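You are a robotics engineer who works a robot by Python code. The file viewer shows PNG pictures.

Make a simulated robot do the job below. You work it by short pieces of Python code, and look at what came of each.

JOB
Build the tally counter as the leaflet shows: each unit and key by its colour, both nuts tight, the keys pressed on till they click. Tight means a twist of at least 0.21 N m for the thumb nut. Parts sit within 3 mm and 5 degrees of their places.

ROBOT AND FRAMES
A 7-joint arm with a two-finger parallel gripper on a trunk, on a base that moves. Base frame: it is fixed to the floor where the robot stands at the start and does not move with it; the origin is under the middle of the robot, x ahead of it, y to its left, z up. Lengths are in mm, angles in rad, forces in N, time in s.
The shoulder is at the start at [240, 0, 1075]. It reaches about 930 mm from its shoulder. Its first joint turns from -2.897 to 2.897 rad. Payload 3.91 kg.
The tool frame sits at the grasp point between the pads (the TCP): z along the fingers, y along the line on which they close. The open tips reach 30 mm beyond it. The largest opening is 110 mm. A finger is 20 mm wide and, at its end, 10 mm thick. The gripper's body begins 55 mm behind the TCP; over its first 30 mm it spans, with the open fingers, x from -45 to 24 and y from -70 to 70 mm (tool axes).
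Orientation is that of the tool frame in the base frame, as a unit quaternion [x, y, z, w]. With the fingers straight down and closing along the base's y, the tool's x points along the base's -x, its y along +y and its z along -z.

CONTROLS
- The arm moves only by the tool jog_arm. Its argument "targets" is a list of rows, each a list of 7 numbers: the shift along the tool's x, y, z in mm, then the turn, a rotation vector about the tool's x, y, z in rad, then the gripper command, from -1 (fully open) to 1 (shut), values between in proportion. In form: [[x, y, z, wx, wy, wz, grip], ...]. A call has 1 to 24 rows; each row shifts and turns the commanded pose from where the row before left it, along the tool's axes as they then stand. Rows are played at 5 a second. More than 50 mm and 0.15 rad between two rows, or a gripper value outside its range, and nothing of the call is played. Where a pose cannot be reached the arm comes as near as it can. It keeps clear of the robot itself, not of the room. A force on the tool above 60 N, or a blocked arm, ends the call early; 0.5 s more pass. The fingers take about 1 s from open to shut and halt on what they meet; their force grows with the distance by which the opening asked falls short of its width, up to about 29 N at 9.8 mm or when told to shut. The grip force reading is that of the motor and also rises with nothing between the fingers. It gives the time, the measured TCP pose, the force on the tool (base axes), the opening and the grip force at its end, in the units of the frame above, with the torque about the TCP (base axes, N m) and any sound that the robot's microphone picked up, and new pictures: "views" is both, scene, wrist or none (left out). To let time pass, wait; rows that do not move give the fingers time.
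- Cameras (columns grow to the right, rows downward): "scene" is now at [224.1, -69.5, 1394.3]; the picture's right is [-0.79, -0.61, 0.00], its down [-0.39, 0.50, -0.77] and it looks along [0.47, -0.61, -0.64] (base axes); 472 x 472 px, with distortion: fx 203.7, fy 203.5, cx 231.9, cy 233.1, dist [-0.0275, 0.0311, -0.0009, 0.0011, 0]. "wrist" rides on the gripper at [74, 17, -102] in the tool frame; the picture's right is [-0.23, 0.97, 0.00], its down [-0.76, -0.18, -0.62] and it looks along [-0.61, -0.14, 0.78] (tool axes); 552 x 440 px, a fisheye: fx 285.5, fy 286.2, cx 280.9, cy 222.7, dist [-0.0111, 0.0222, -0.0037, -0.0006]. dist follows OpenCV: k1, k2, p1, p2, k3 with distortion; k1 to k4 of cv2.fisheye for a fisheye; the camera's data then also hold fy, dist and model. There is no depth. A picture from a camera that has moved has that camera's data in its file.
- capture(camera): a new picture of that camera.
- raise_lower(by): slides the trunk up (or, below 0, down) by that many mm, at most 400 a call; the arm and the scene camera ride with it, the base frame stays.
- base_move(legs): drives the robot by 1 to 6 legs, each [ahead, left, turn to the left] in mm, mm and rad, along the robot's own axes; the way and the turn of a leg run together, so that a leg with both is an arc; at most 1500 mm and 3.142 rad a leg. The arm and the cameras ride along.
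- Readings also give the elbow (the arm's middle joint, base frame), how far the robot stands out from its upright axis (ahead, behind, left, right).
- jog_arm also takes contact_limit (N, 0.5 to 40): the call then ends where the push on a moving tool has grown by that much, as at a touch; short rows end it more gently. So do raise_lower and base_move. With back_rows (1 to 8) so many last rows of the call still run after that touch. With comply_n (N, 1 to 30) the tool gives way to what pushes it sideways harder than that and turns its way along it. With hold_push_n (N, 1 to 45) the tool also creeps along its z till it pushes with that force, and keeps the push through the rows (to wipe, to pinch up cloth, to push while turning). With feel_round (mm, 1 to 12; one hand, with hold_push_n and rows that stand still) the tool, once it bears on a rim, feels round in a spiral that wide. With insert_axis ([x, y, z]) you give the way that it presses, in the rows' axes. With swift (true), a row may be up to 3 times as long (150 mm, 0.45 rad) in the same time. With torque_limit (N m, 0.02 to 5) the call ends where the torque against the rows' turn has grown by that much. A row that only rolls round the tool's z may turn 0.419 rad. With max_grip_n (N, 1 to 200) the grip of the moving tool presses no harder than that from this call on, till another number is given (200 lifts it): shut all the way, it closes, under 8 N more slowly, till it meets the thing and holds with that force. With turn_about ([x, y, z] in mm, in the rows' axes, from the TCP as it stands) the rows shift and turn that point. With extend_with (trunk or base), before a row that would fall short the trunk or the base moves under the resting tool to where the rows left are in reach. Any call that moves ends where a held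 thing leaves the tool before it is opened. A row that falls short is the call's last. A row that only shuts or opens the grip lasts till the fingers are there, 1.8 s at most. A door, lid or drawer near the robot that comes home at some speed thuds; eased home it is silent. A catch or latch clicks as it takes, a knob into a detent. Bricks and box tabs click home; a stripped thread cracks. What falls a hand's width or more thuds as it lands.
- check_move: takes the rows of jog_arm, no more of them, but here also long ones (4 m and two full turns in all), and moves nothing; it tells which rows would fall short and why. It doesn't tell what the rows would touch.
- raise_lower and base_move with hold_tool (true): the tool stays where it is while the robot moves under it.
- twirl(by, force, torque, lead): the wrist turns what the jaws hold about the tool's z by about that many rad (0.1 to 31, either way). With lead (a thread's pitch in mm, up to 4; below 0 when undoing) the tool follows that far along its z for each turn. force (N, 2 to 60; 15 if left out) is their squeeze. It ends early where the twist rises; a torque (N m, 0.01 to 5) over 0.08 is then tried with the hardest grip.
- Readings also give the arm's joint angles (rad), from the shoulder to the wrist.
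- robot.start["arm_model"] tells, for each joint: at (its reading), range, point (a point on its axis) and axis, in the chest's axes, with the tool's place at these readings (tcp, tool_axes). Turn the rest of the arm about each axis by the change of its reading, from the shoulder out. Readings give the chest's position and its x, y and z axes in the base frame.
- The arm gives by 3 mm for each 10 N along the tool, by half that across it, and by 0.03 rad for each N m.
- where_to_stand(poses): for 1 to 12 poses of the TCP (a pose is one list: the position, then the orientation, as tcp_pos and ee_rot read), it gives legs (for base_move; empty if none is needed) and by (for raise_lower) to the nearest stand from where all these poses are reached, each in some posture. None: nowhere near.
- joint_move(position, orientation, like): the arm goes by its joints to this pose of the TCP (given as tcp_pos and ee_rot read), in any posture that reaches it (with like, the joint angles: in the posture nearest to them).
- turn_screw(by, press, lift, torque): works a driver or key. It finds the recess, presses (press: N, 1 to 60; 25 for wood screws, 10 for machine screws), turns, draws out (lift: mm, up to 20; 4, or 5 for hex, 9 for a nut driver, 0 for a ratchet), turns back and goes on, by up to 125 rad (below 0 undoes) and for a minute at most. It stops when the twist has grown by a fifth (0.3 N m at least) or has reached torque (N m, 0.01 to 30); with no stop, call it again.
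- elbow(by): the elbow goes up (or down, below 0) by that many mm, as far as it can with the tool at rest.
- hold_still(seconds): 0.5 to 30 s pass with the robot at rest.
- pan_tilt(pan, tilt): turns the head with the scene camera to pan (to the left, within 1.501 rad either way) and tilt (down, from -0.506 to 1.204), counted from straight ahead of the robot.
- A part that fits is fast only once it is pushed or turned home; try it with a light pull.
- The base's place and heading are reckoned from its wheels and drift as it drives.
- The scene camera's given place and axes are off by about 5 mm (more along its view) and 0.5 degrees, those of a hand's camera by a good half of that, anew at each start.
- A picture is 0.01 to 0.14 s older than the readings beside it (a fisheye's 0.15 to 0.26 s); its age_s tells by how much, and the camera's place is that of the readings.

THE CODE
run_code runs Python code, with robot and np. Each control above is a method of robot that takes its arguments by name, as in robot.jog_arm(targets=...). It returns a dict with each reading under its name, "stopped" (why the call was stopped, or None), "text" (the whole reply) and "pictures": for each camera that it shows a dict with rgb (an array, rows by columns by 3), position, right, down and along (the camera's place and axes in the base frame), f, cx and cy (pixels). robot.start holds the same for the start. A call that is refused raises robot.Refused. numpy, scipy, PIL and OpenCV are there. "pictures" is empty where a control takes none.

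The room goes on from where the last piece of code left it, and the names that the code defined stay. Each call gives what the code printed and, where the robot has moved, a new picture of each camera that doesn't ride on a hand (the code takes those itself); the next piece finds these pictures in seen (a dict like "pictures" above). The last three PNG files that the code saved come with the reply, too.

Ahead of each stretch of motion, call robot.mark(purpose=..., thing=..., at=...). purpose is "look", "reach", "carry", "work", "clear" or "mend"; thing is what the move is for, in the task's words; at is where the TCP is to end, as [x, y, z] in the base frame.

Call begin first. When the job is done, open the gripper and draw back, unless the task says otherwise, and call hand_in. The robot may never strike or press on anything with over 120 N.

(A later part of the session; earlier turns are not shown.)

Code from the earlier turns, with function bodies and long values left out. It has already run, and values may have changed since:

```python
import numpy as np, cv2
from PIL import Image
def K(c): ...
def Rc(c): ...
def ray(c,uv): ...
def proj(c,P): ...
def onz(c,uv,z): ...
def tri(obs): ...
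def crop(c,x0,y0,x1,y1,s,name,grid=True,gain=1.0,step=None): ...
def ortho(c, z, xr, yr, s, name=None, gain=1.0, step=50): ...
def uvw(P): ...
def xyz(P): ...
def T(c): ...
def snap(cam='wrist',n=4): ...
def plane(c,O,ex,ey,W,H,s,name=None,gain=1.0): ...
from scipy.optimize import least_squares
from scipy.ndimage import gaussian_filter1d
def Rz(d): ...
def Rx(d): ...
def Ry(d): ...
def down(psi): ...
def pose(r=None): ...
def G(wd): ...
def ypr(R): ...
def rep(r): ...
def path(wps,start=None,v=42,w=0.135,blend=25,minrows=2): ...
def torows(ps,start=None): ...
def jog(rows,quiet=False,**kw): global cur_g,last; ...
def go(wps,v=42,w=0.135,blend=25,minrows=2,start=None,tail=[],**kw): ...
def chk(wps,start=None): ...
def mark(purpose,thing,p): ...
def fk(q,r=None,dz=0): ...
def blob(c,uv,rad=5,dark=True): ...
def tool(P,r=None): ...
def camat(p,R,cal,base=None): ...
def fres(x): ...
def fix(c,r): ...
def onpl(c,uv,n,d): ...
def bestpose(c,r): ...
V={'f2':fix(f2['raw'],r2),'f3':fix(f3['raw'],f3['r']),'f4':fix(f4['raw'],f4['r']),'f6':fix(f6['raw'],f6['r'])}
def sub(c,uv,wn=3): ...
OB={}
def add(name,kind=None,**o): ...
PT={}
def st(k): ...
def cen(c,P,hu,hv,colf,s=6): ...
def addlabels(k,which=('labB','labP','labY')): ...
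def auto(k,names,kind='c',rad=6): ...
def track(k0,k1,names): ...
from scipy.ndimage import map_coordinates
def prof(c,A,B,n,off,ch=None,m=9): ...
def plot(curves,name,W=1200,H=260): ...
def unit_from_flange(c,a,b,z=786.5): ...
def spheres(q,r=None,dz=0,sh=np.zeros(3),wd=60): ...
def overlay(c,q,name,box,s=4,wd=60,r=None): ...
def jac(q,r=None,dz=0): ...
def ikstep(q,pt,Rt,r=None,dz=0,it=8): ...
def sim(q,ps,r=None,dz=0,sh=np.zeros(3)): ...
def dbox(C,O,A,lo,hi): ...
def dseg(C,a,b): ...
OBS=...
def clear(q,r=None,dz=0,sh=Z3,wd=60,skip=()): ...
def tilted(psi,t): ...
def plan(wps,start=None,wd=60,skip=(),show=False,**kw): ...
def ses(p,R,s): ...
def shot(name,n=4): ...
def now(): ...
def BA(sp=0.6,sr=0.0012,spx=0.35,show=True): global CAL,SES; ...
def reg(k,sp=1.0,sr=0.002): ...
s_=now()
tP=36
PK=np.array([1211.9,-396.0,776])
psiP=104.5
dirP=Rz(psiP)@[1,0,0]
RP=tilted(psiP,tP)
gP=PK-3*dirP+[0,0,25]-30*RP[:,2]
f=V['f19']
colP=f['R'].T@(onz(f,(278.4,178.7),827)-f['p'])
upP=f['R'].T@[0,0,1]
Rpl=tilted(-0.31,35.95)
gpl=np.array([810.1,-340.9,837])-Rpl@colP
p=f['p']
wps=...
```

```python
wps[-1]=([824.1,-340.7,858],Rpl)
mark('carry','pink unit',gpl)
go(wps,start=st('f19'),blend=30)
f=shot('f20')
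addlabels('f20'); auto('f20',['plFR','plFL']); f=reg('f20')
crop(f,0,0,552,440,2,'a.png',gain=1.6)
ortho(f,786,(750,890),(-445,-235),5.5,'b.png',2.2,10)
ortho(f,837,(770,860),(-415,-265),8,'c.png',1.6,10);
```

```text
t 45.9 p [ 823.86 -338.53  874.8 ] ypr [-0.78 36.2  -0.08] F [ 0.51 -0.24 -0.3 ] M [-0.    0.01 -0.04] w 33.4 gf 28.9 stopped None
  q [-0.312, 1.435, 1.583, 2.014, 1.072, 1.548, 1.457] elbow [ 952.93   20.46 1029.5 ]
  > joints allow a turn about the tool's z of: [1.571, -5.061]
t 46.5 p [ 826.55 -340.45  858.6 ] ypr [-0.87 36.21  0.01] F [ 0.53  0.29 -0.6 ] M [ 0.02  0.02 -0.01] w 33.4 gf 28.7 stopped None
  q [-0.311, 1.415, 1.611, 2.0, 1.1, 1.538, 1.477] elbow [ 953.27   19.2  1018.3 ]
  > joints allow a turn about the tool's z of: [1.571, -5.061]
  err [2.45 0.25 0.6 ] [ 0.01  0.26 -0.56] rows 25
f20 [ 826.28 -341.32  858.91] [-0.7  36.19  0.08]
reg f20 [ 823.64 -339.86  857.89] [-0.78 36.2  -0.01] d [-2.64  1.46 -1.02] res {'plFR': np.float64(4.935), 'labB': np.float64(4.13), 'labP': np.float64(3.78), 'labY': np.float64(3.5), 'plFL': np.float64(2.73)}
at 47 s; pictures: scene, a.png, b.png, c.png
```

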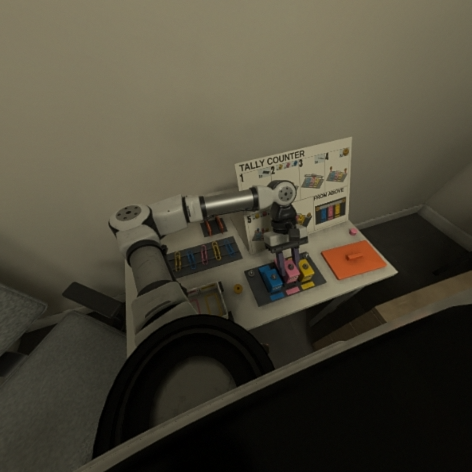

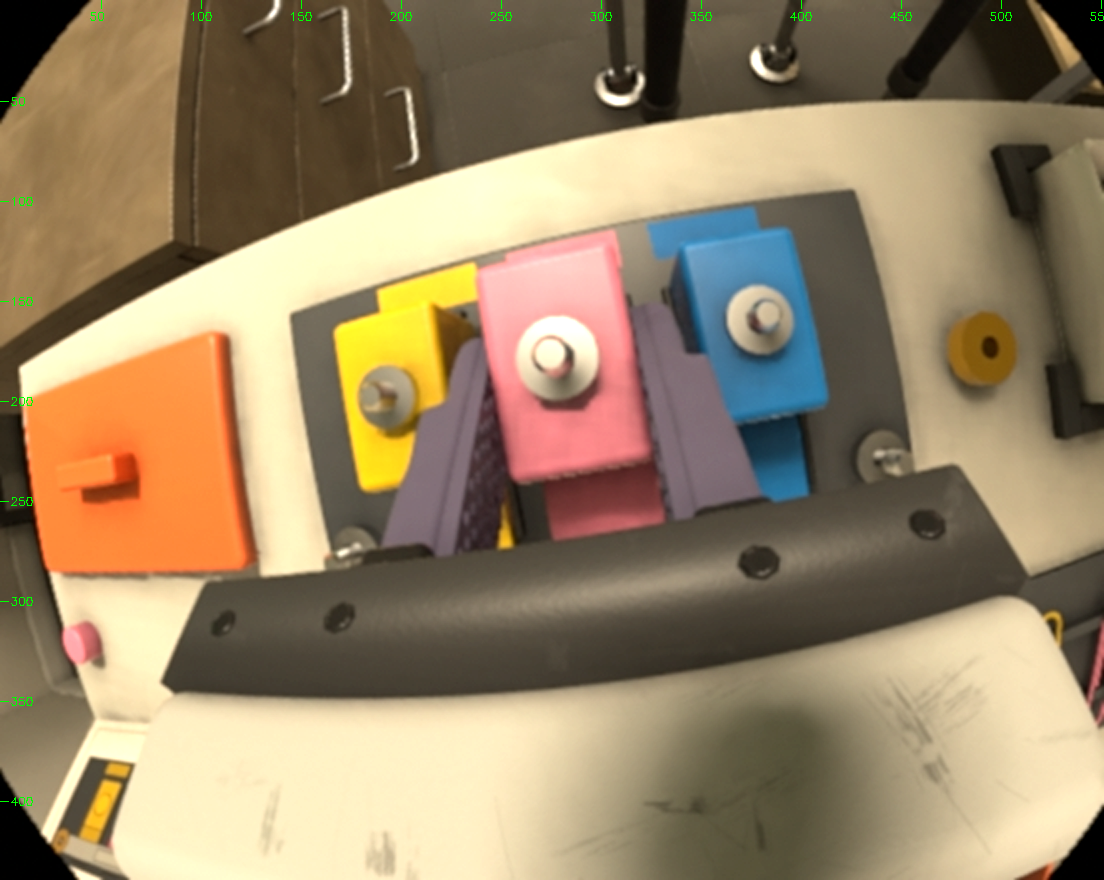

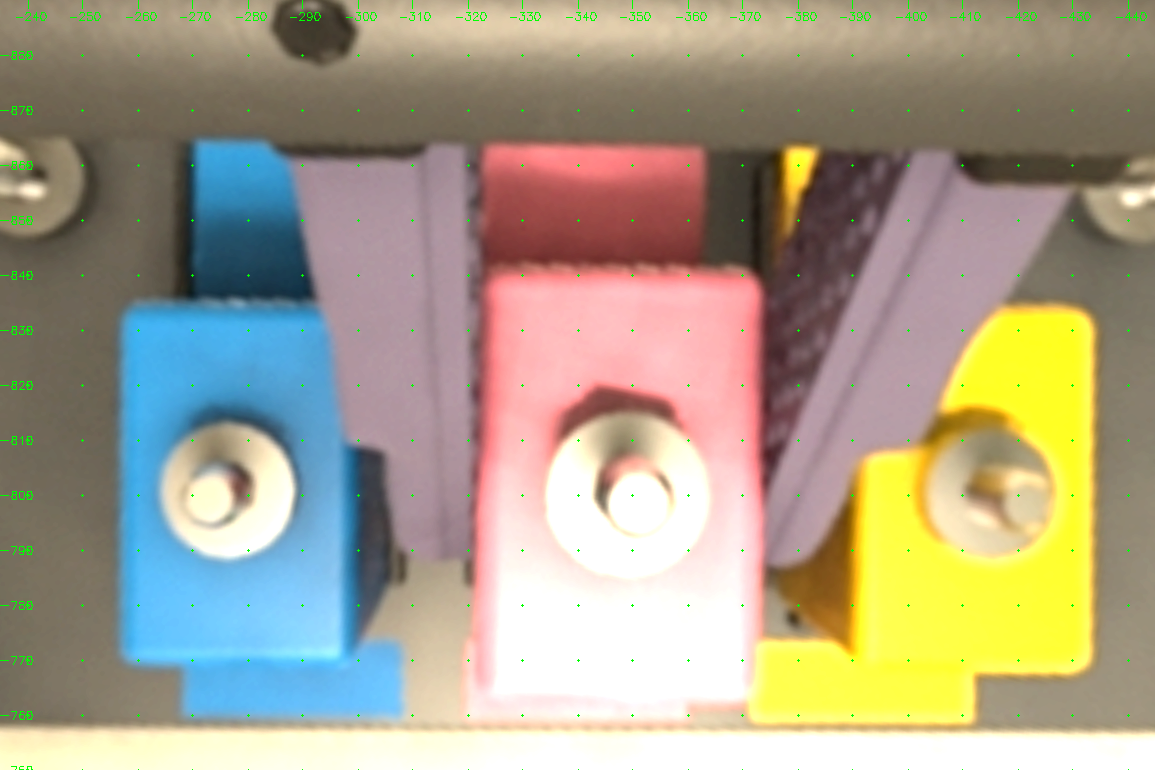

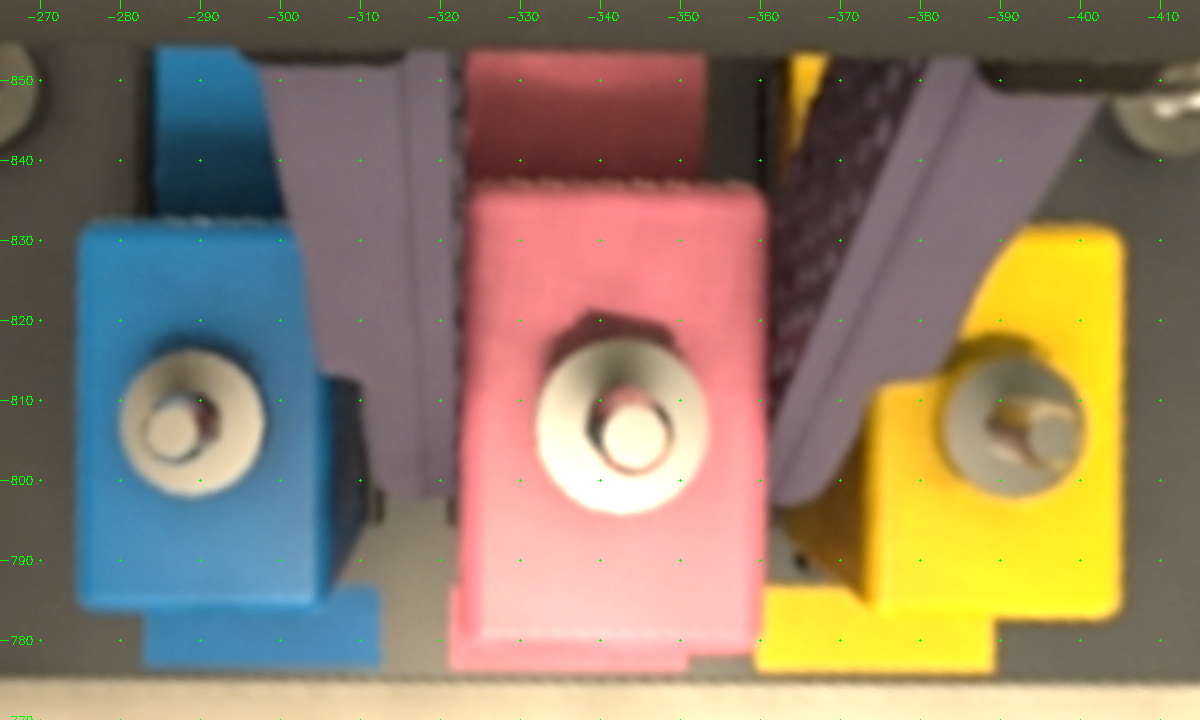

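```python
f=V['f20']; uvB=proj(f,[807.2,-289.0,837]); uvY=proj(f,[806.7,-391.9,837])
for n in OB: OB[n].pop('f20',None)
add('plFR','c',f20=(144.5,156.5)); add('plFL','c',f20=(426.5,94.3)); add('yFR','c',f20=(188.5,144)); add('bFL','c',f20=(377,103)); add('bFR','c',f20=(323,111.5)); add('bBR','c',f20=(328,130))
add('stemB',f20=uvB); add('nut2','b',f20=(494.5,173,8)); add('colL',f20=(442,228)); add('pkey',f20=(41,321))
def circ(c,P,rad,span=2.5,arcs=None,ch=None,sign=0,it=2):
    """fit a level circle's edge near P; returns its centre (3D), radius, rms"""
    P=np.array(P,float); g=c['rgb'].astype(float); g=np.sqrt(g)
    for _ in range(it):
        an=np.radians(np.arange(0,360,6.) if arcs is None else np.concatenate([np.arange(a,b,5.) for a,b in arcs])); rs=np.linspace(rad-span,rad+span,51)
        Q=P+np.stack([np.outer(np.cos(an),rs),np.outer(np.sin(an),rs),np.zeros((len(an),51))],-1); uv=proj(c,Q.reshape(-1,3))
        S=np.stack([map_coordinates(g[...,k],[uv[:,1],uv[:,0]],order=3).reshape(len(an),51) for k in range(3)],-1)
        D=np.linalg.norm(np.gradient(S,axis=1),axis=2); D=gaussian_filter1d(D,1.5,axis=1); i=D.argmax(1); E=Q[np.arange(len(an)),i,:2]
        so=least_squares(lambda x:np.linalg.norm(E-x[:2],axis=1)-x[2],[P[0],P[1],rad],loss='cauchy',f_scale=0.2)
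        P[:2]=so.x[:2]; rad=so.x[2]; span=min(span,1.5)
    return P,rad,np.median(np.abs(so.fun))
for k in('f10','f15','f20'):
    P,rad,e=circ(V[k],onz(V[k],OB['stemB'][k],835),9.3); print(k,P,rad,e); add('stemB',**{k:proj(V[k],P)})
for k,uv in(('f16',(285.7,214.3)),('f20',uvY)):
    P,rad,e=circ(V[k],onz(V[k],uv,835),9.3,1.5); print(k,P,rad,e); add('stemY',**{k:proj(V[k],P)})
for k,uv in(('f17',(271.5,80)),('f18',(280.3,177.5))):
    P,rad,e=circ(V[k],onz(V[k],uv,825),9.3,1.5); print(k,P,rad,e); add('pcol',**{k:proj(V[k],P)})
for k,uv in(('f11',(333.5,143.5)),('f12',(250.7,139)),('f13',(284.5,212))):
    P,rad,e=circ(V[k],onz(V[k],uv,825),9.3,1.5); print(k,P,rad,e); add('ycol',**{k:proj(V[k],P)})
for k,uv in(('f17',(328,22)),('f18',(356,59.5))):
    P,rad,e=circ(V[k],onz(V[k],uv,792),11,2); print(k,P,rad,e); add('bkeytop',**{k:proj(V[k],P)})
BA()
```

```text
f10 [ 811.69 -288.64  835.  ] 9.691580154104626 0.07549538575595527
f15 [ 811.92 -286.58  835.  ] 9.575580016624997 0.117938903758815
f20 [ 806.93 -288.4   835.  ] 9.239644862719869 0.05249353615522878
f16 [ 812.72 -394.88  835.  ] 9.94888671293504 0.14122673010449383
f20 [ 806.42 -392.6   835.  ] 9.105792110645082 0.12136238931626409
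f17 [1212.34 -397.52  825.  ] 9.326455260670661 0.05994122876653929
f18 [1212.   -394.76  825.  ] 9.483752834166586 0.05499954146710628
f11 [1146.08   71.19  825.  ] 9.566156106568904 0.13157232466539792
f12 [1144.76   70.33  825.  ] 9.538145009356944 0.17058859866476705
f13 [1146.76   69.6   825.  ] 10.008855556742809 0.21511620896795325
f17 [1176.4  -475.66  792.  ] 11.294084933430218 0.173673870734798
f18 [1176.13 -474.6   792.  ] 11.473829716998079 0.14675273283525048
cal [-0.95 -2.24  0.88] [-0.02 -0.28 -0.17] [ 0.68 -0.28  0.01] sd [0.51 0.31 0.77] [0.09 0.11 0.07] ses [-0.79 -0.99  0.05] cost 108
plFR [ 758.57 -455.55  786.26] sd [0.56 0.85 1.03] maxres 0.44 f2
plBL [ 879.02 -225.49  786.77] sd [0.66 0.41 0.95] maxres 0.87 f2
yFR [ 760.8  -412.77  787.17] sd [0.54 0.65 0.96] maxres 0.92 f2
yBR [ 775.41 -413.2   786.96] sd [0.54 0.65 0.96] maxres 0.31 f2
colL [ 858.79 -242.13  796.95] sd [0.56 0.38 1.05] maxres 0.61 f2
tipR [ 858.37 -439.16  812.05] sd [0.71 0.78 1.04] maxres 0.32 f2
nut1 [1073.68   66.17  796.19] sd [0.56 0.45 1.01] maxres 0.43 f11
barR [1211.41 -256.18  785.69] sd [1.01 0.88 1.4 ] maxres 0.21 f12
barL [1211.38  -59.97  787.45] sd [0.93 0.53 1.34] maxres 0.29 f2
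matBL [1028.31   87.95  783.03] sd [0.58 0.51 1.06] maxres 0.66 f12
matBR [1027.05 -241.62  783.03] sd [0.64 0.8  1.42] maxres 0.75 f3
rack1 [1057.35 -141.38  779.55] sd [0.56 0.46 1.14] maxres 0.29 f4
rack2 [1127.28 -141.95  781.02] sd [0.74 0.56 1.34] maxres 1.14 f11
div1 [1139.54 -209.81  821.05] sd [0.68 0.65 1.14] maxres 0.67 f2
div2 [1138.39 -164.09  822.93] sd [0.64 0.54 1.08] maxres 0.56 f4
bcol [1086.11  -58.41  830.37] sd [0.83 0.42 1.46] maxres 0.36 f2
labB [ 768.89 -287.77  787.1 ] sd [0.49 0.34 0.96] maxres 0.14 f10
labP [ 768.6  -340.35  787.2 ] sd [0.5  0.42 0.95] maxres 0.25 f10
labY [ 768.32 -392.79  787.15] sd [0.52 0.57 0.96] maxres 0.22 f6
plFL [ 759.48 -224.64  785.99] sd [0.49 0.42 1.04] maxres 0.53 f20
nut2 [ 828.15 -185.81  794.25] sd [0.55 0.54 1.  ] maxres 0.18 f20
bFL [ 761.8  -267.3   787.02] sd [0.49 0.37 0.96] maxres 0.57 f6
bBL [ 776.27 -267.62  787.1 ] sd [0.5  0.36 0.97] maxres 0.24 f6
bFR [ 761.39 -307.75  786.99] sd [0.5  0.37 0.96] maxres 0.54 f6
bBR [ 775.96 -307.94  787.09] sd [0.5  0.37 0.95] maxres 0.23 f15
cl1 [ 742.91 -143.78  778.11] sd [0.54 1.47 2.12] maxres 0.23 f9
cl2 [ 866.16 -150.06  790.31] sd [1.34 1.29 1.81] maxres 0.54 f6
leafBL [ 931.54 -273.32  775.2 ] sd [0.74 0.96 1.71] maxres 0.41 f2
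stemB [ 809.76 -288.57  838.29] sd [0.5  0.35 0.9 ] maxres 0.29 f10
tipL [ 860.16 -241.38  810.25] sd [0.84 0.53 1.15] maxres 1.16 f6
bkey [1175.81 -468.26  786.33] sd [1.46 5.77 2.56] maxres 0.29 f11
pkey [ 895.13 -667.29  786.31] sd [1.25 2.73 1.49] maxres 0.41 f15
stemY [ 809.34 -393.46  838.99] sd [0.56 0.55 0.94] maxres 0.38 f20
pcol [1210.99 -394.1   832.2 ] sd [0.77 0.93 2.23] maxres 0.03 f17
ycol [1143.62   71.69  829.88] sd [0.76 0.53 1.33] maxres 0.24 f12
bkeytop [1176.54 -472.12  796.46] sd [0.75 2.52 3.81] maxres 0.07 f17
f17 [1188.89 -311.31  881.1 ] [106.35  35.98   0.41] [ 0.05  0.05 -0.08]
f18 [1208.39 -380.42  826.36] [104.8   35.95  -0.38] [-0.08 -0.05  0.09]
f20 [ 826.56 -340.46  862.06] [-0.7  36.2   0.14] [0.18 0.66 3.15]
at 47 s; pictures: none, as the robot has not moved
```

```python
f=V['f20']
for n in('stemB','stemY'): print(n,circ(f,np.r_[PT[n][:2],838.5],9.3,1.5))
for z in (859,861,863): print(circ(f,onz(f,(278.4,178.7),z),9.3,1.5))
print(f['p']+f['R']@colP, f['R']@upP)
print(circ(V['f19'],onz(V['f19'],(278.4,178.7),829),9.3,1.5),V['f19']['p'])
ortho(f,856,(770,860),(-385,-295),10,'c.png',1.4,10)
ortho(f,787,(750,890),(-445,-235),5.5,'b.png',2.2,10);
```

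```text
stemB (array([ 809.74, -288.72,  838.5 ]), np.float64(9.30548498393007), np.float64(0.057291245289280646))
stemY (array([ 809.21, -393.46,  838.5 ]), np.float64(9.135766335871374), np.float64(0.12448145671018551))
(array([ 811.97, -341.17,  859.  ]), np.float64(9.544210669030965), np.float64(0.05295034038109936))
(array([ 812.22, -340.93,  861.  ]), np.float64(9.394162460253701), np.float64(0.05249012886194926))
(array([ 812.46, -340.69,  863.  ]), np.float64(9.244868112399118), np.float64(0.054725583734587246))
[ 812.53 -340.58  862.51] [ 0.   -0.01  1.  ]
(array([1212.02, -394.08,  829.  ]), np.float64(9.244337025295014), np.float64(0.05577516051019771)) [1208.27 -380.72  826.61]
at 47 s; pictures: c.png, b.png
```

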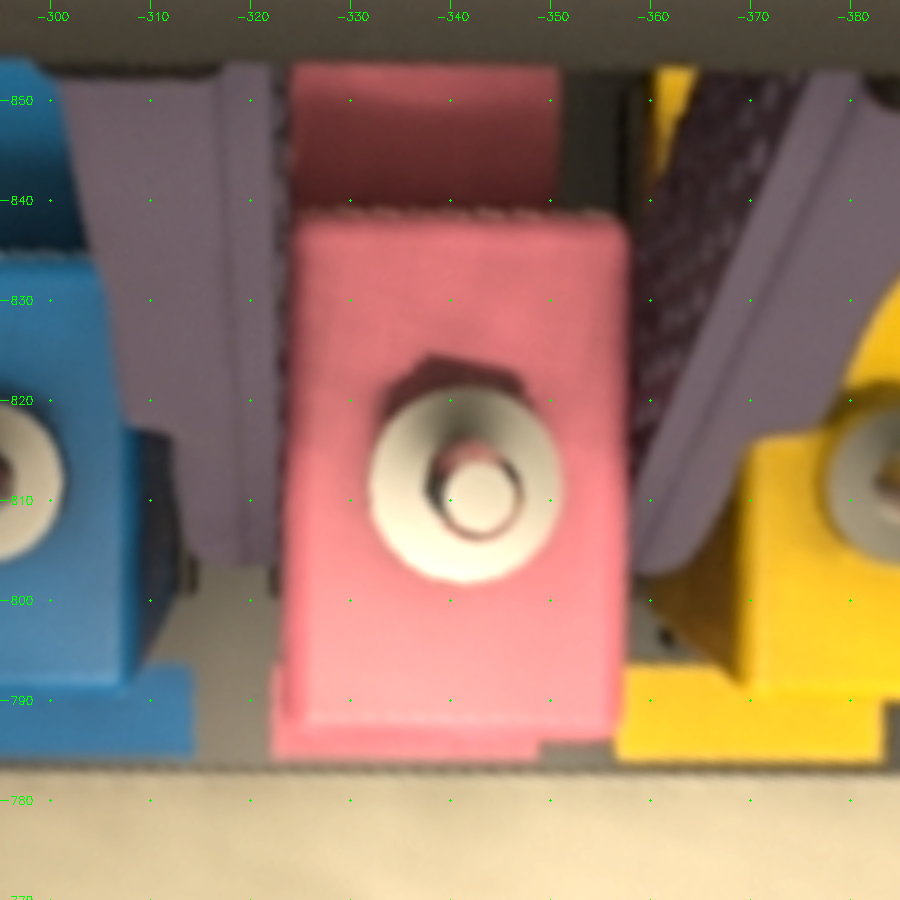

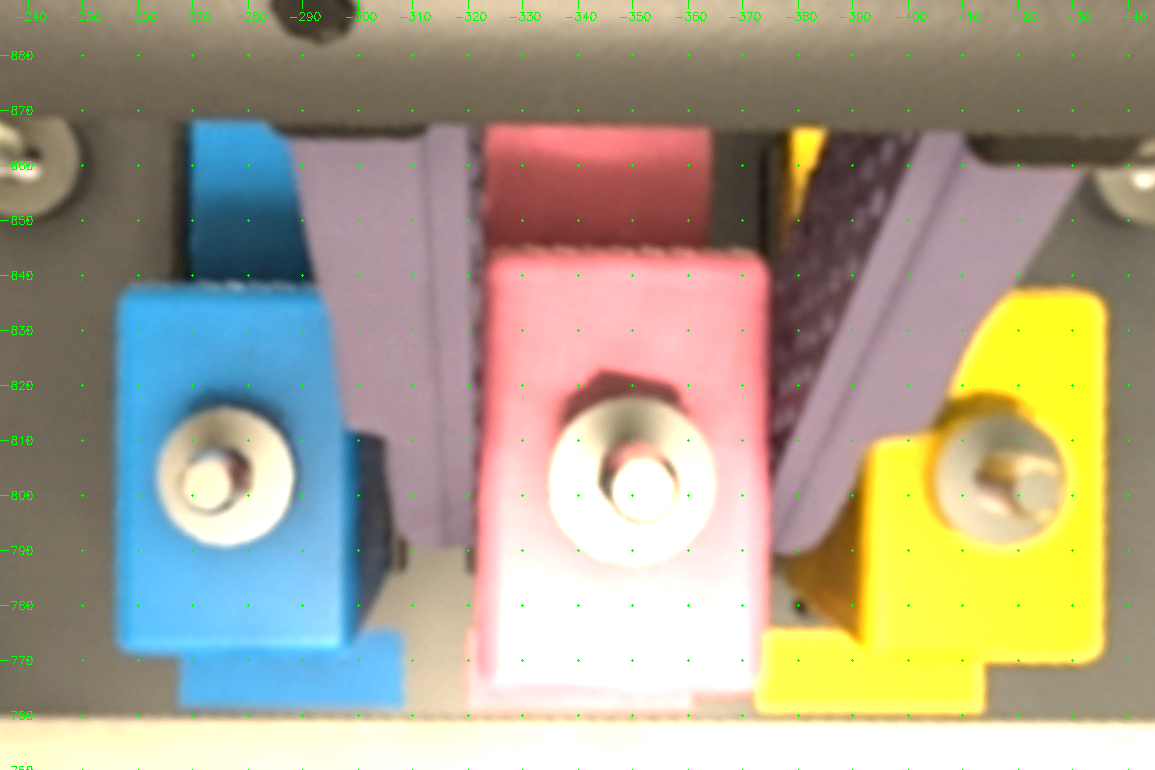

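```python
f=V['f20']; colP=f['R'].T@(np.array([812.4,-340.75,862.5])-f['p'])
Rpl=tilted(-0.12,35.95); g=np.array([809.45,-340.75,838.5])-Rpl@colP; print(g)
ps=[(g+[0,0,z],Rpl,1.0) for z in (20,15,10,6.5,4.5,3,1.5,0,-1.5,-3,-4.5,-6)]
jog(torows(ps,st('f20')),contact_limit=7)
f=shot('f21')
def addcirc(k,n,rad=9.3,span=2.5,arcs=None):
    P,r_,e=circ(V[k],PT[n],rad,span,arcs,it=3); add(n,**{k:proj(V[k],P)}); print(' ',n,P,round(r_,2),round(e,2))
crop(f,0,0,552,440,2,'a.png',gain=1.4)
ortho(f,838.5,(770,860),(-415,-265),8,'c.png',1.4,10);
print(circ(f,PT['stemB'],9.3),circ(f,PT['stemY'],9.3),circ(f,[809.5,-340.8,838.5],9.3))
```

```text
[ 823.61 -340.3   838.12]
t 48.9 p [ 822.01 -339.29  838.  ] ypr [-0.3  35.99 -0.5 ] F [-1.13 -0.72 -0.3 ] M [-0.02  0.06 -0.03] w 33.4 gf 28.8 stopped stopped in row 10: the force on the tool changed by as much as was asked; the commanded pose now lies on the row's line, as far along as the tool got
  q [-0.323, 1.388, 1.653, 2.011, 1.147, 1.501, 1.478] elbow [ 949.73   25.91 1009.8 ]
  > joints allow a turn about the tool's z of: [1.571, -5.061]
  > stopped in row 10: the force on the tool changed by as much as was asked; the commanded pose now lies on the row's line, as far along as the tool got
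f21 [ 821.75 -340.18  837.39] [-0.15 35.99 -0.49]
(array([ 808.11, -288.21,  838.29]), np.float64(9.36166454078301), np.float64(0.02803874326162159)) (array([ 807.64, -393.44,  838.99]), np.float64(9.134460344759159), np.float64(0.09411572763645104)) (array([ 807.66, -340.6 ,  838.5 ]), np.float64(9.23102606513815), np.float64(0.05186674211795239))
at 49 s; pictures: scene, a.png, c.png
```

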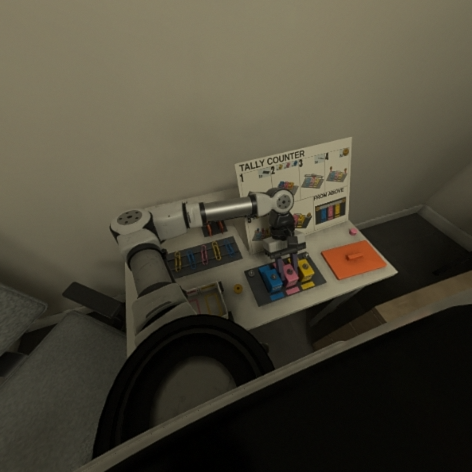

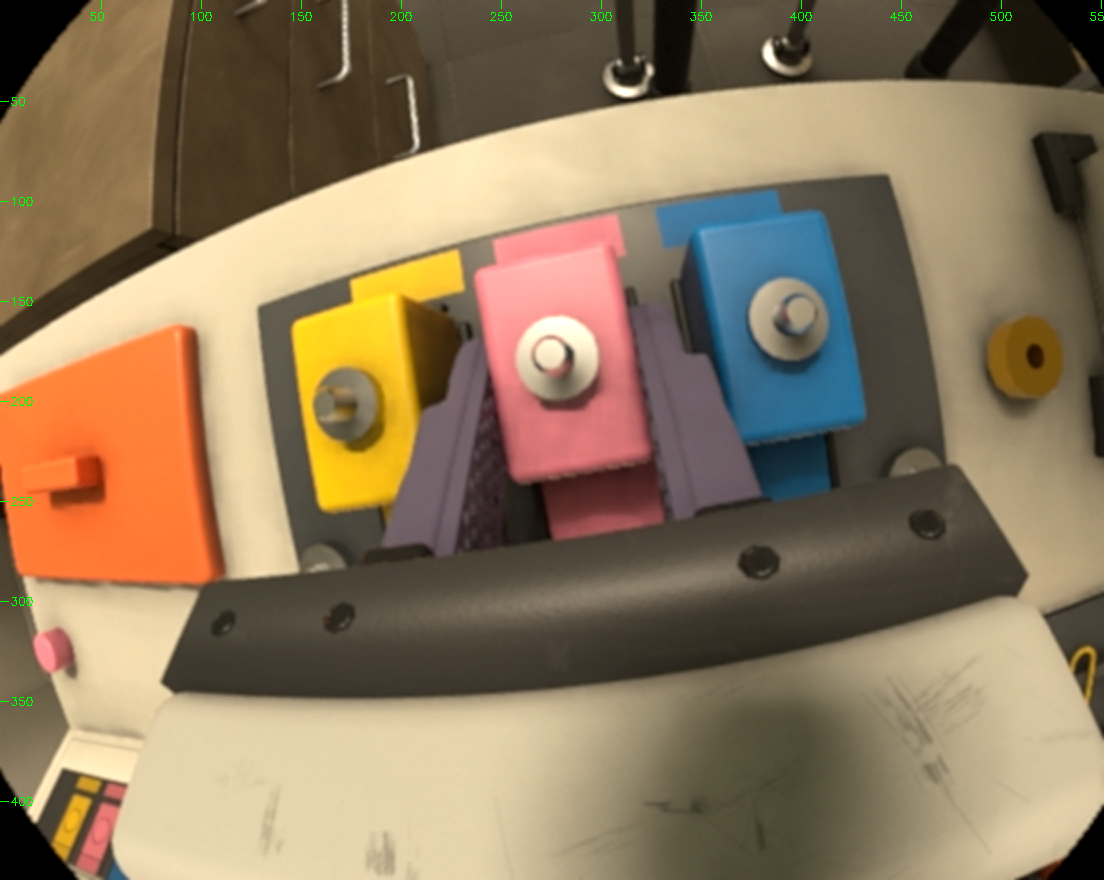

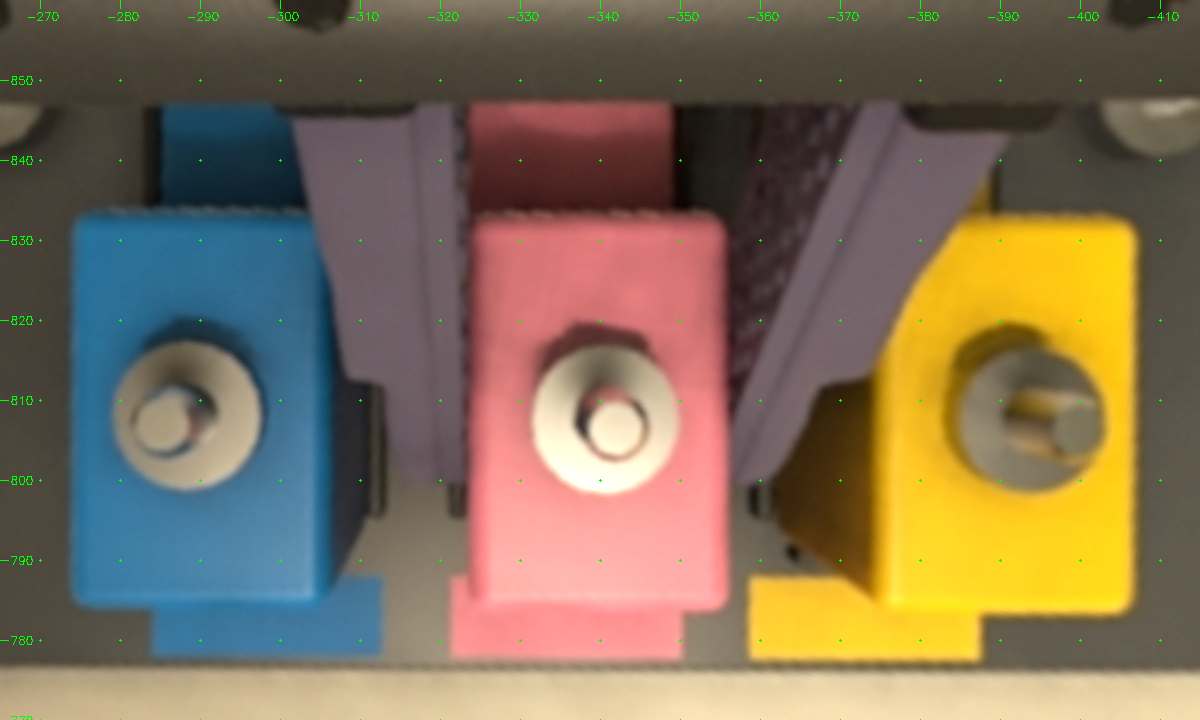

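```python
f=V['f21']
for n in('stemB','stemY'): addcirc('f21',n)
add('stemP',f21=proj(f,circ(f,[808,-340.8,838.5],9.3)[0]))
add('plFR','c',f21=(128.5,153)); add('plFL','c',f21=(444.5,86.5)); add('yFR','c',f21=(175,139)); add('bFL','c',f21=(388.5,94.5)); add('bFR','c',f21=(327.5,103.5)); add('bBR','c',f21=(333,124)); add('nut2','b',f21=(517.5,177.5,8)); add('pkey',f21=(27,325))
mark('clear','pink unit',[824,-340,915])
jog([[0,0,0,0,0,0,G(39.5)]])
s_=now()
wps=[(s_[0]+[0,0,70],None,G(39.5)),([835,-300,935],tilted(0,28),G(46)),([900,-140,945],tilted(0,12),G(70)),([1090,-115,935],down(0),G(86)),([1200,-152,915],down(0),G(86)),([1211.4,-158,885],down(0),G(86))]
if plan(wps+[([1211.4,-158,822],None)],s_,wd=86,blend=35):
    mark('reach','bar',[1211.4,-158,822])
    go(wps,start=s_,blend=35)
    f=shot('f22')
    crop(f,0,0,552,440,2,'a.png',gain=1.4)
    ortho(f,786,(1170,1260),(-285,-35),4.7,'b.png',1.4,10)
```

```text
stemB [ 808.11 -288.21  838.29] 9.36 0.05
  stemY [ 807.64 -393.44  838.99] 9.13 0.11
t 49.7 p [ 822.09 -338.63  838.1 ] ypr [-0.3  35.99 -0.5 ] F [-0.18 -0.38  0.  ] M [ 0.01  0.   -0.01] w 39.4 gf 0.0 stopped None
  q [-0.325, 1.388, 1.653, 2.012, 1.148, 1.503, 1.48] elbow [ 950.74   27.54 1010.5 ]
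  > mean force: [-0.64, -0.75, -0.03]
  > joints allow a turn about the tool's z of: [1.571, -5.061]
rows 19 min clear {'leaf': (41, 'fork'), 'gusset': (49, 'wrist'), 'wall': (30, 'wrist'), 'rack': (57, 'finger'), 'box': (68, 'finger'), 'bar': (-20, 'finger'), 'table': (83, 'carr')} 
 joint margin [1.97 0.57 0.94 0.27 1.2  0.26 0.67] end [-0.47  1.47  1.58  1.29  1.66  1.54  2.34]
every row is in reach
t 53.6 p [1212.24 -155.75  888.  ] ypr [ 0.03 -0.07  0.25] F [0.06 0.13 0.9 ] M [-0.02  0.02 -0.02] w 86.8 gf 0.0 stopped None
  q [-0.48, 1.599, 1.569, 1.302, 1.548, 1.581, 2.33] elbow [ 936.63   80.03 1088.5 ]
  > joints allow a turn about the tool's z of: [0.524, -5.236]
  err [0.84 2.25 3.  ] [ 0.25 -0.07  0.03] rows 17
f22 [1211.27 -156.61  887.57] [ 0.05 -0.1   0.24]
at 54 s; pictures: scene, a.png, b.png
```

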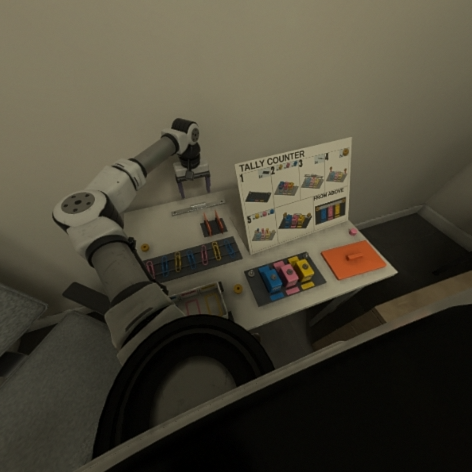

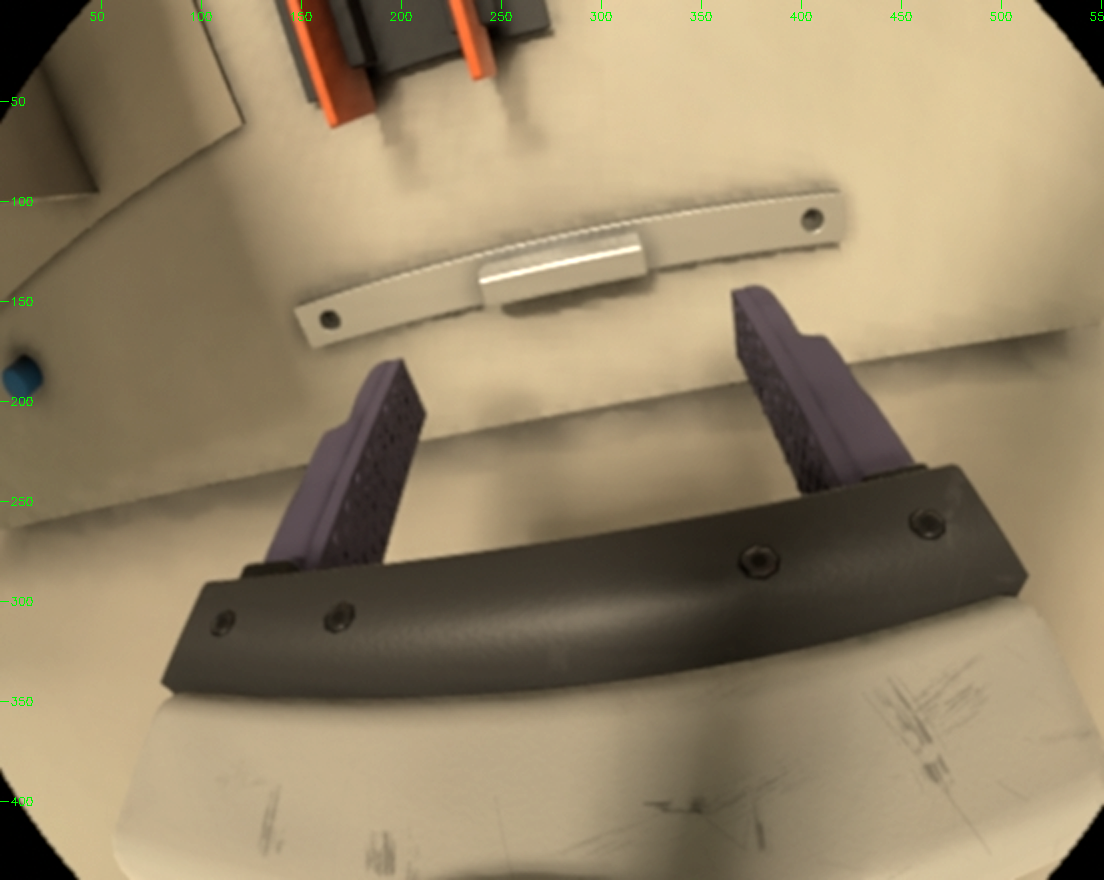

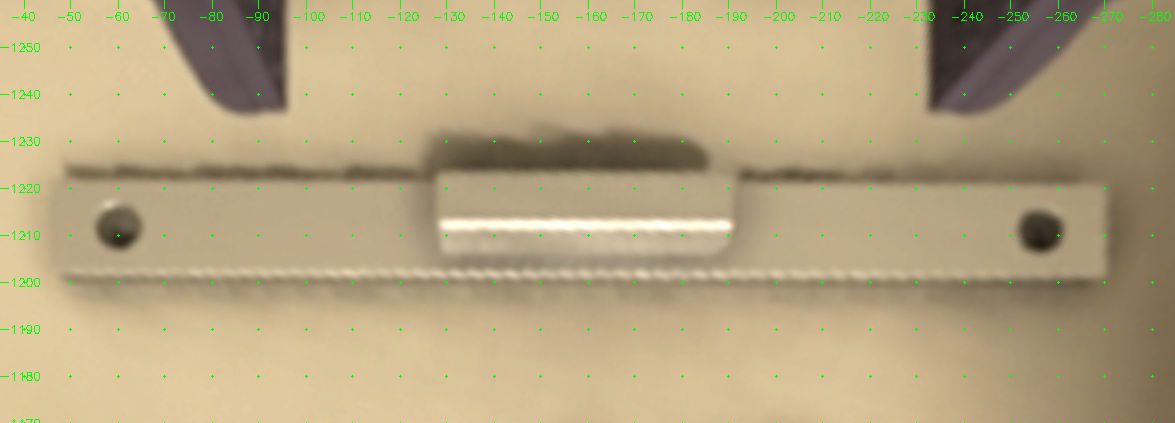

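```python
f=V['f22']
hL=circ(f,[1211.7,-60,786],4.6,1.5); hR=circ(f,[1210.9,-256.3,786],4.6,1.5); print(hL,hR)
add('barL',f22=proj(f,hL[0])); add('barR',f22=proj(f,hR[0])); add('div1',f22=(166,62)); add('div2',f22=(238,38)); add('rack2','c',f22=(275.5,15)); add('bkey',f22=(11,187))
cB=(hL[0]+hR[0])/2; yB=-np.degrees(np.arctan2(hL[0][0]-hR[0][0],hL[0][1]-hR[0][1])); print(cB,yB)
go([([cB[0],cB[1],850],down(yB),G(78)),([cB[0],cB[1],820.5],None)],start=st('f22'),v=22)
shot('f23')
jog([[0,0,0,0,0,0,1]])
f=shot('f24')
crop(f,0,0,552,440,2,'a.png',gain=1.4)
a=ortho(V['f23'],786,(1180,1250),(-285,-35),4.7,None,1.4,10);b=ortho(f,786,(1180,1250),(-285,-35),4.7,None,1.4,10); Image.fromarray(np.vstack([a,b])).save('b.png')
for k in('f23','f24'): print(circ(V[k],hL[0],4.6,2.5,it=3),circ(V[k],hR[0],4.6,2.5,it=3))
```

```text
(array([1211.84,  -60.3 ,  786.  ]), np.float64(4.493911922991268), np.float64(0.17669938014469277)) (array([1210.94, -256.28,  786.  ]), np.float64(4.2537442981183675), np.float64(0.1163337384307166))
[1211.39 -158.29  786.  ] -0.26363952897862775
t 54.9 p [1212.23 -158.72  820.1 ] ypr [ 0.03 -0.19  0.26] F [-0.74  0.59 -0.5 ] M [ 0.02 -0.02 -0.02] w 78.5 gf 0.0 stopped None
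  q [-0.469, 1.515, 1.637, 1.29, 1.613, 1.491, 2.33] elbow [ 940.23   74.95 1055.1 ]
  > joints allow a turn about the tool's z of: [0.524, -5.411]
  err [ 0.84 -0.43 -0.4 ] [ 0.26 -0.19  0.29] rows 5
f23 [1211.25 -159.71  819.98] [-0.03 -0.23  0.25]
t 56.4 p [1211.86 -157.69  819.7 ] ypr [-0.1  -0.13 -0.09] F [-0.31 -0.32 -0.2 ] M [0.02 0.03 0.  ] w 59.5 gf 28.4 stopped None
  q [-0.471, 1.513, 1.637, 1.288, 1.609, 1.491, 2.334] elbow [ 935.5    77.83 1055.2 ]
  > mean force: [-0.09, 0.12, 0.13]
  > joints allow a turn about the tool's z of: [0.524, -5.411]
f24 [1211.31 -158.77  819.42] [-0.05 -0.12 -0.03]
(array([1211.54,  -60.49,  786.  ]), np.float64(4.615931863673683), np.float64(0.1291993505329141)) (array([1210.6 , -255.96,  786.  ]), np.float64(4.441461254214515), np.float64(0.12358638830662771))
(array([1212.03,  -60.44,  786.  ]), np.float64(4.6547643759250334), np.float64(0.1228366056821546)) (array([1211.1 , -257.43,  786.  ]), np.float64(4.410462225015745), np.float64(0.1230260789265043))
at 56 s; pictures: scene, a.png, b.png
```

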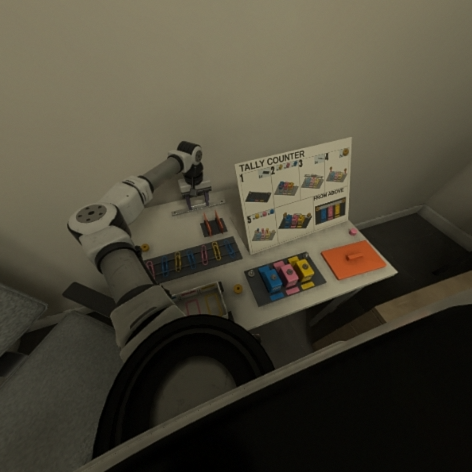

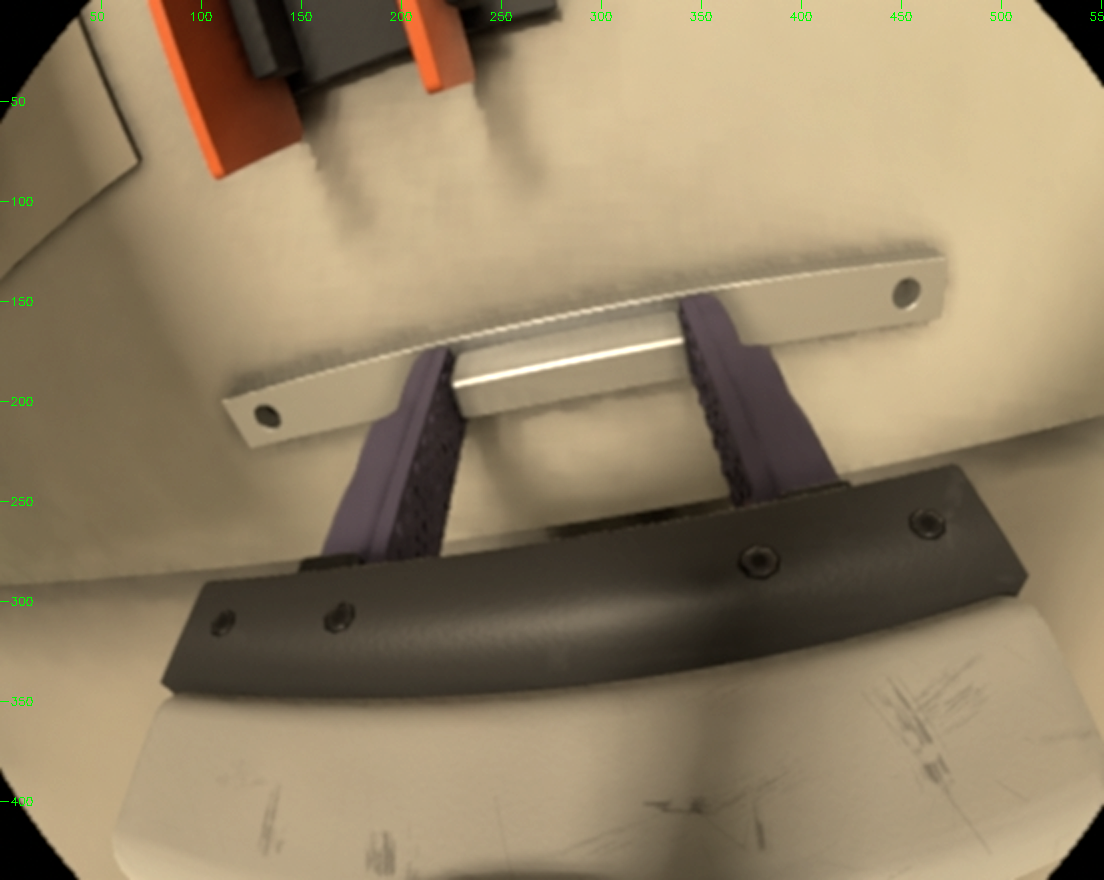

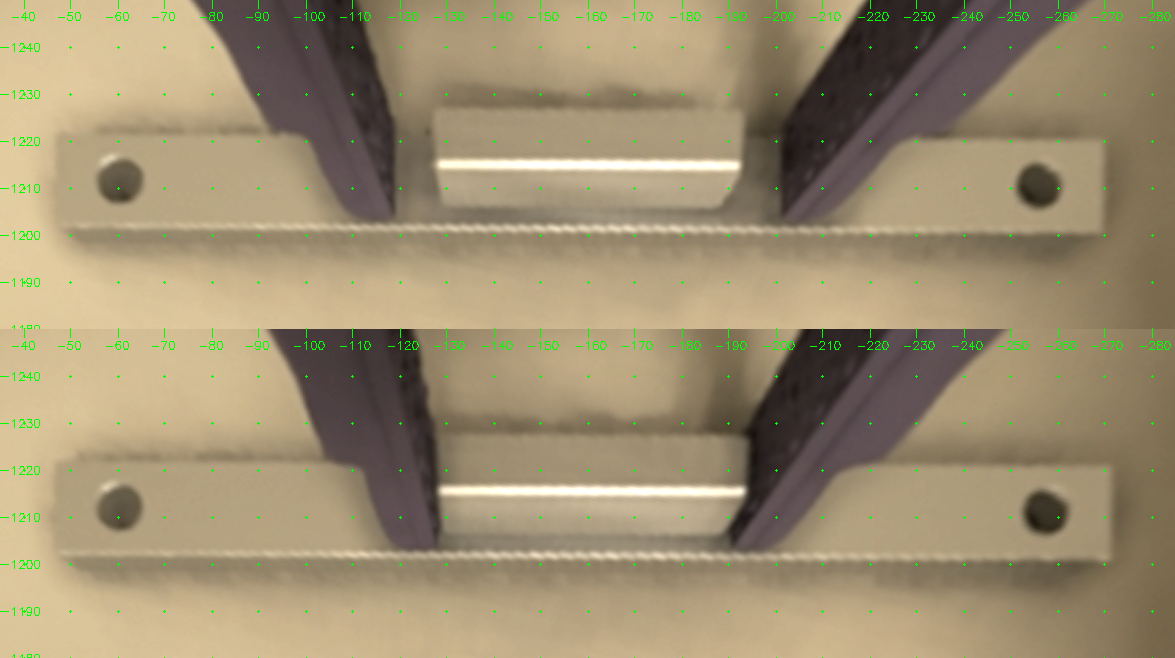

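```python
for n,h in(('barL',hL),('barR',hR)): add(n,f23=proj(V['f23'],circ(V['f23'],h[0],4.6,2.5,it=3)[0]))
wps=[([1211,-156,880],None),([1165,-112,922],None),([905,-112,925],None),([862,-200,922],None),([859,-340.6,915],down(0.1)),([858.4,-340.6,864],None)]
if plan(wps,st('f24'),wd=60,blend=35):
    d=min(min(OBS[k](np.array([p+R@[0,y,38] for y in np.linspace(-105,105,15)])).min()-12 for k in('leaf','box')) for p,R,g in path(wps,st('f24'),blend=35,v=10,w=.03)); print('bar clear',d)
    if d>20:
        mark('carry','bar',[858.4,-340.6,839])
        go(wps,start=st('f24'),blend=35)
        f=shot('f25')
        crop(f,0,0,552,440,2,'a.png',gain=1.4)
        crop(f,90,160,200,250,10,'b.png',gain=1.4); crop(f,390,105,500,195,10,'c.png',gain=1.4)
```

```text
rows 19 min clear {'leaf': (84, 'finger'), 'gusset': (139, 'fork'), 'wall': (31, 'wrist'), 'rack': (58, 'finger'), 'box': (47, 'finger'), 'bar': (-7, 'finger'), 'table': (97, 'carr')} 
 joint margin [1.85 0.44 0.92 0.08 1.27 0.39 0.67] end [-0.26  1.67  1.64  2.23  1.54  1.45  1.19]
every row is in reach
bar clear 24.394216887841935
t 60.6 p [ 857.48 -338.84  863.9 ] ypr [-0.08  0.    0.  ] F [ 0.55  1.15 -1.6 ] M [-0.03 -0.05  0.01] w 59.5 gf 28.7 stopped None
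  q [-0.265, 1.665, 1.639, 2.236, 1.541, 1.461, 1.185] elbow [ 961.65    3.6  1107.1 ]
  > joints allow a turn about the tool's z of: [1.745, -4.189]
  err [-0.92  1.76 -0.1 ] [ 0.    0.   -0.18] rows 19
f25 [ 856.95 -339.93  863.63] [ 0.05 -0.11  0.03]
at 61 s; pictures: scene, a.png, b.png, c.png
```

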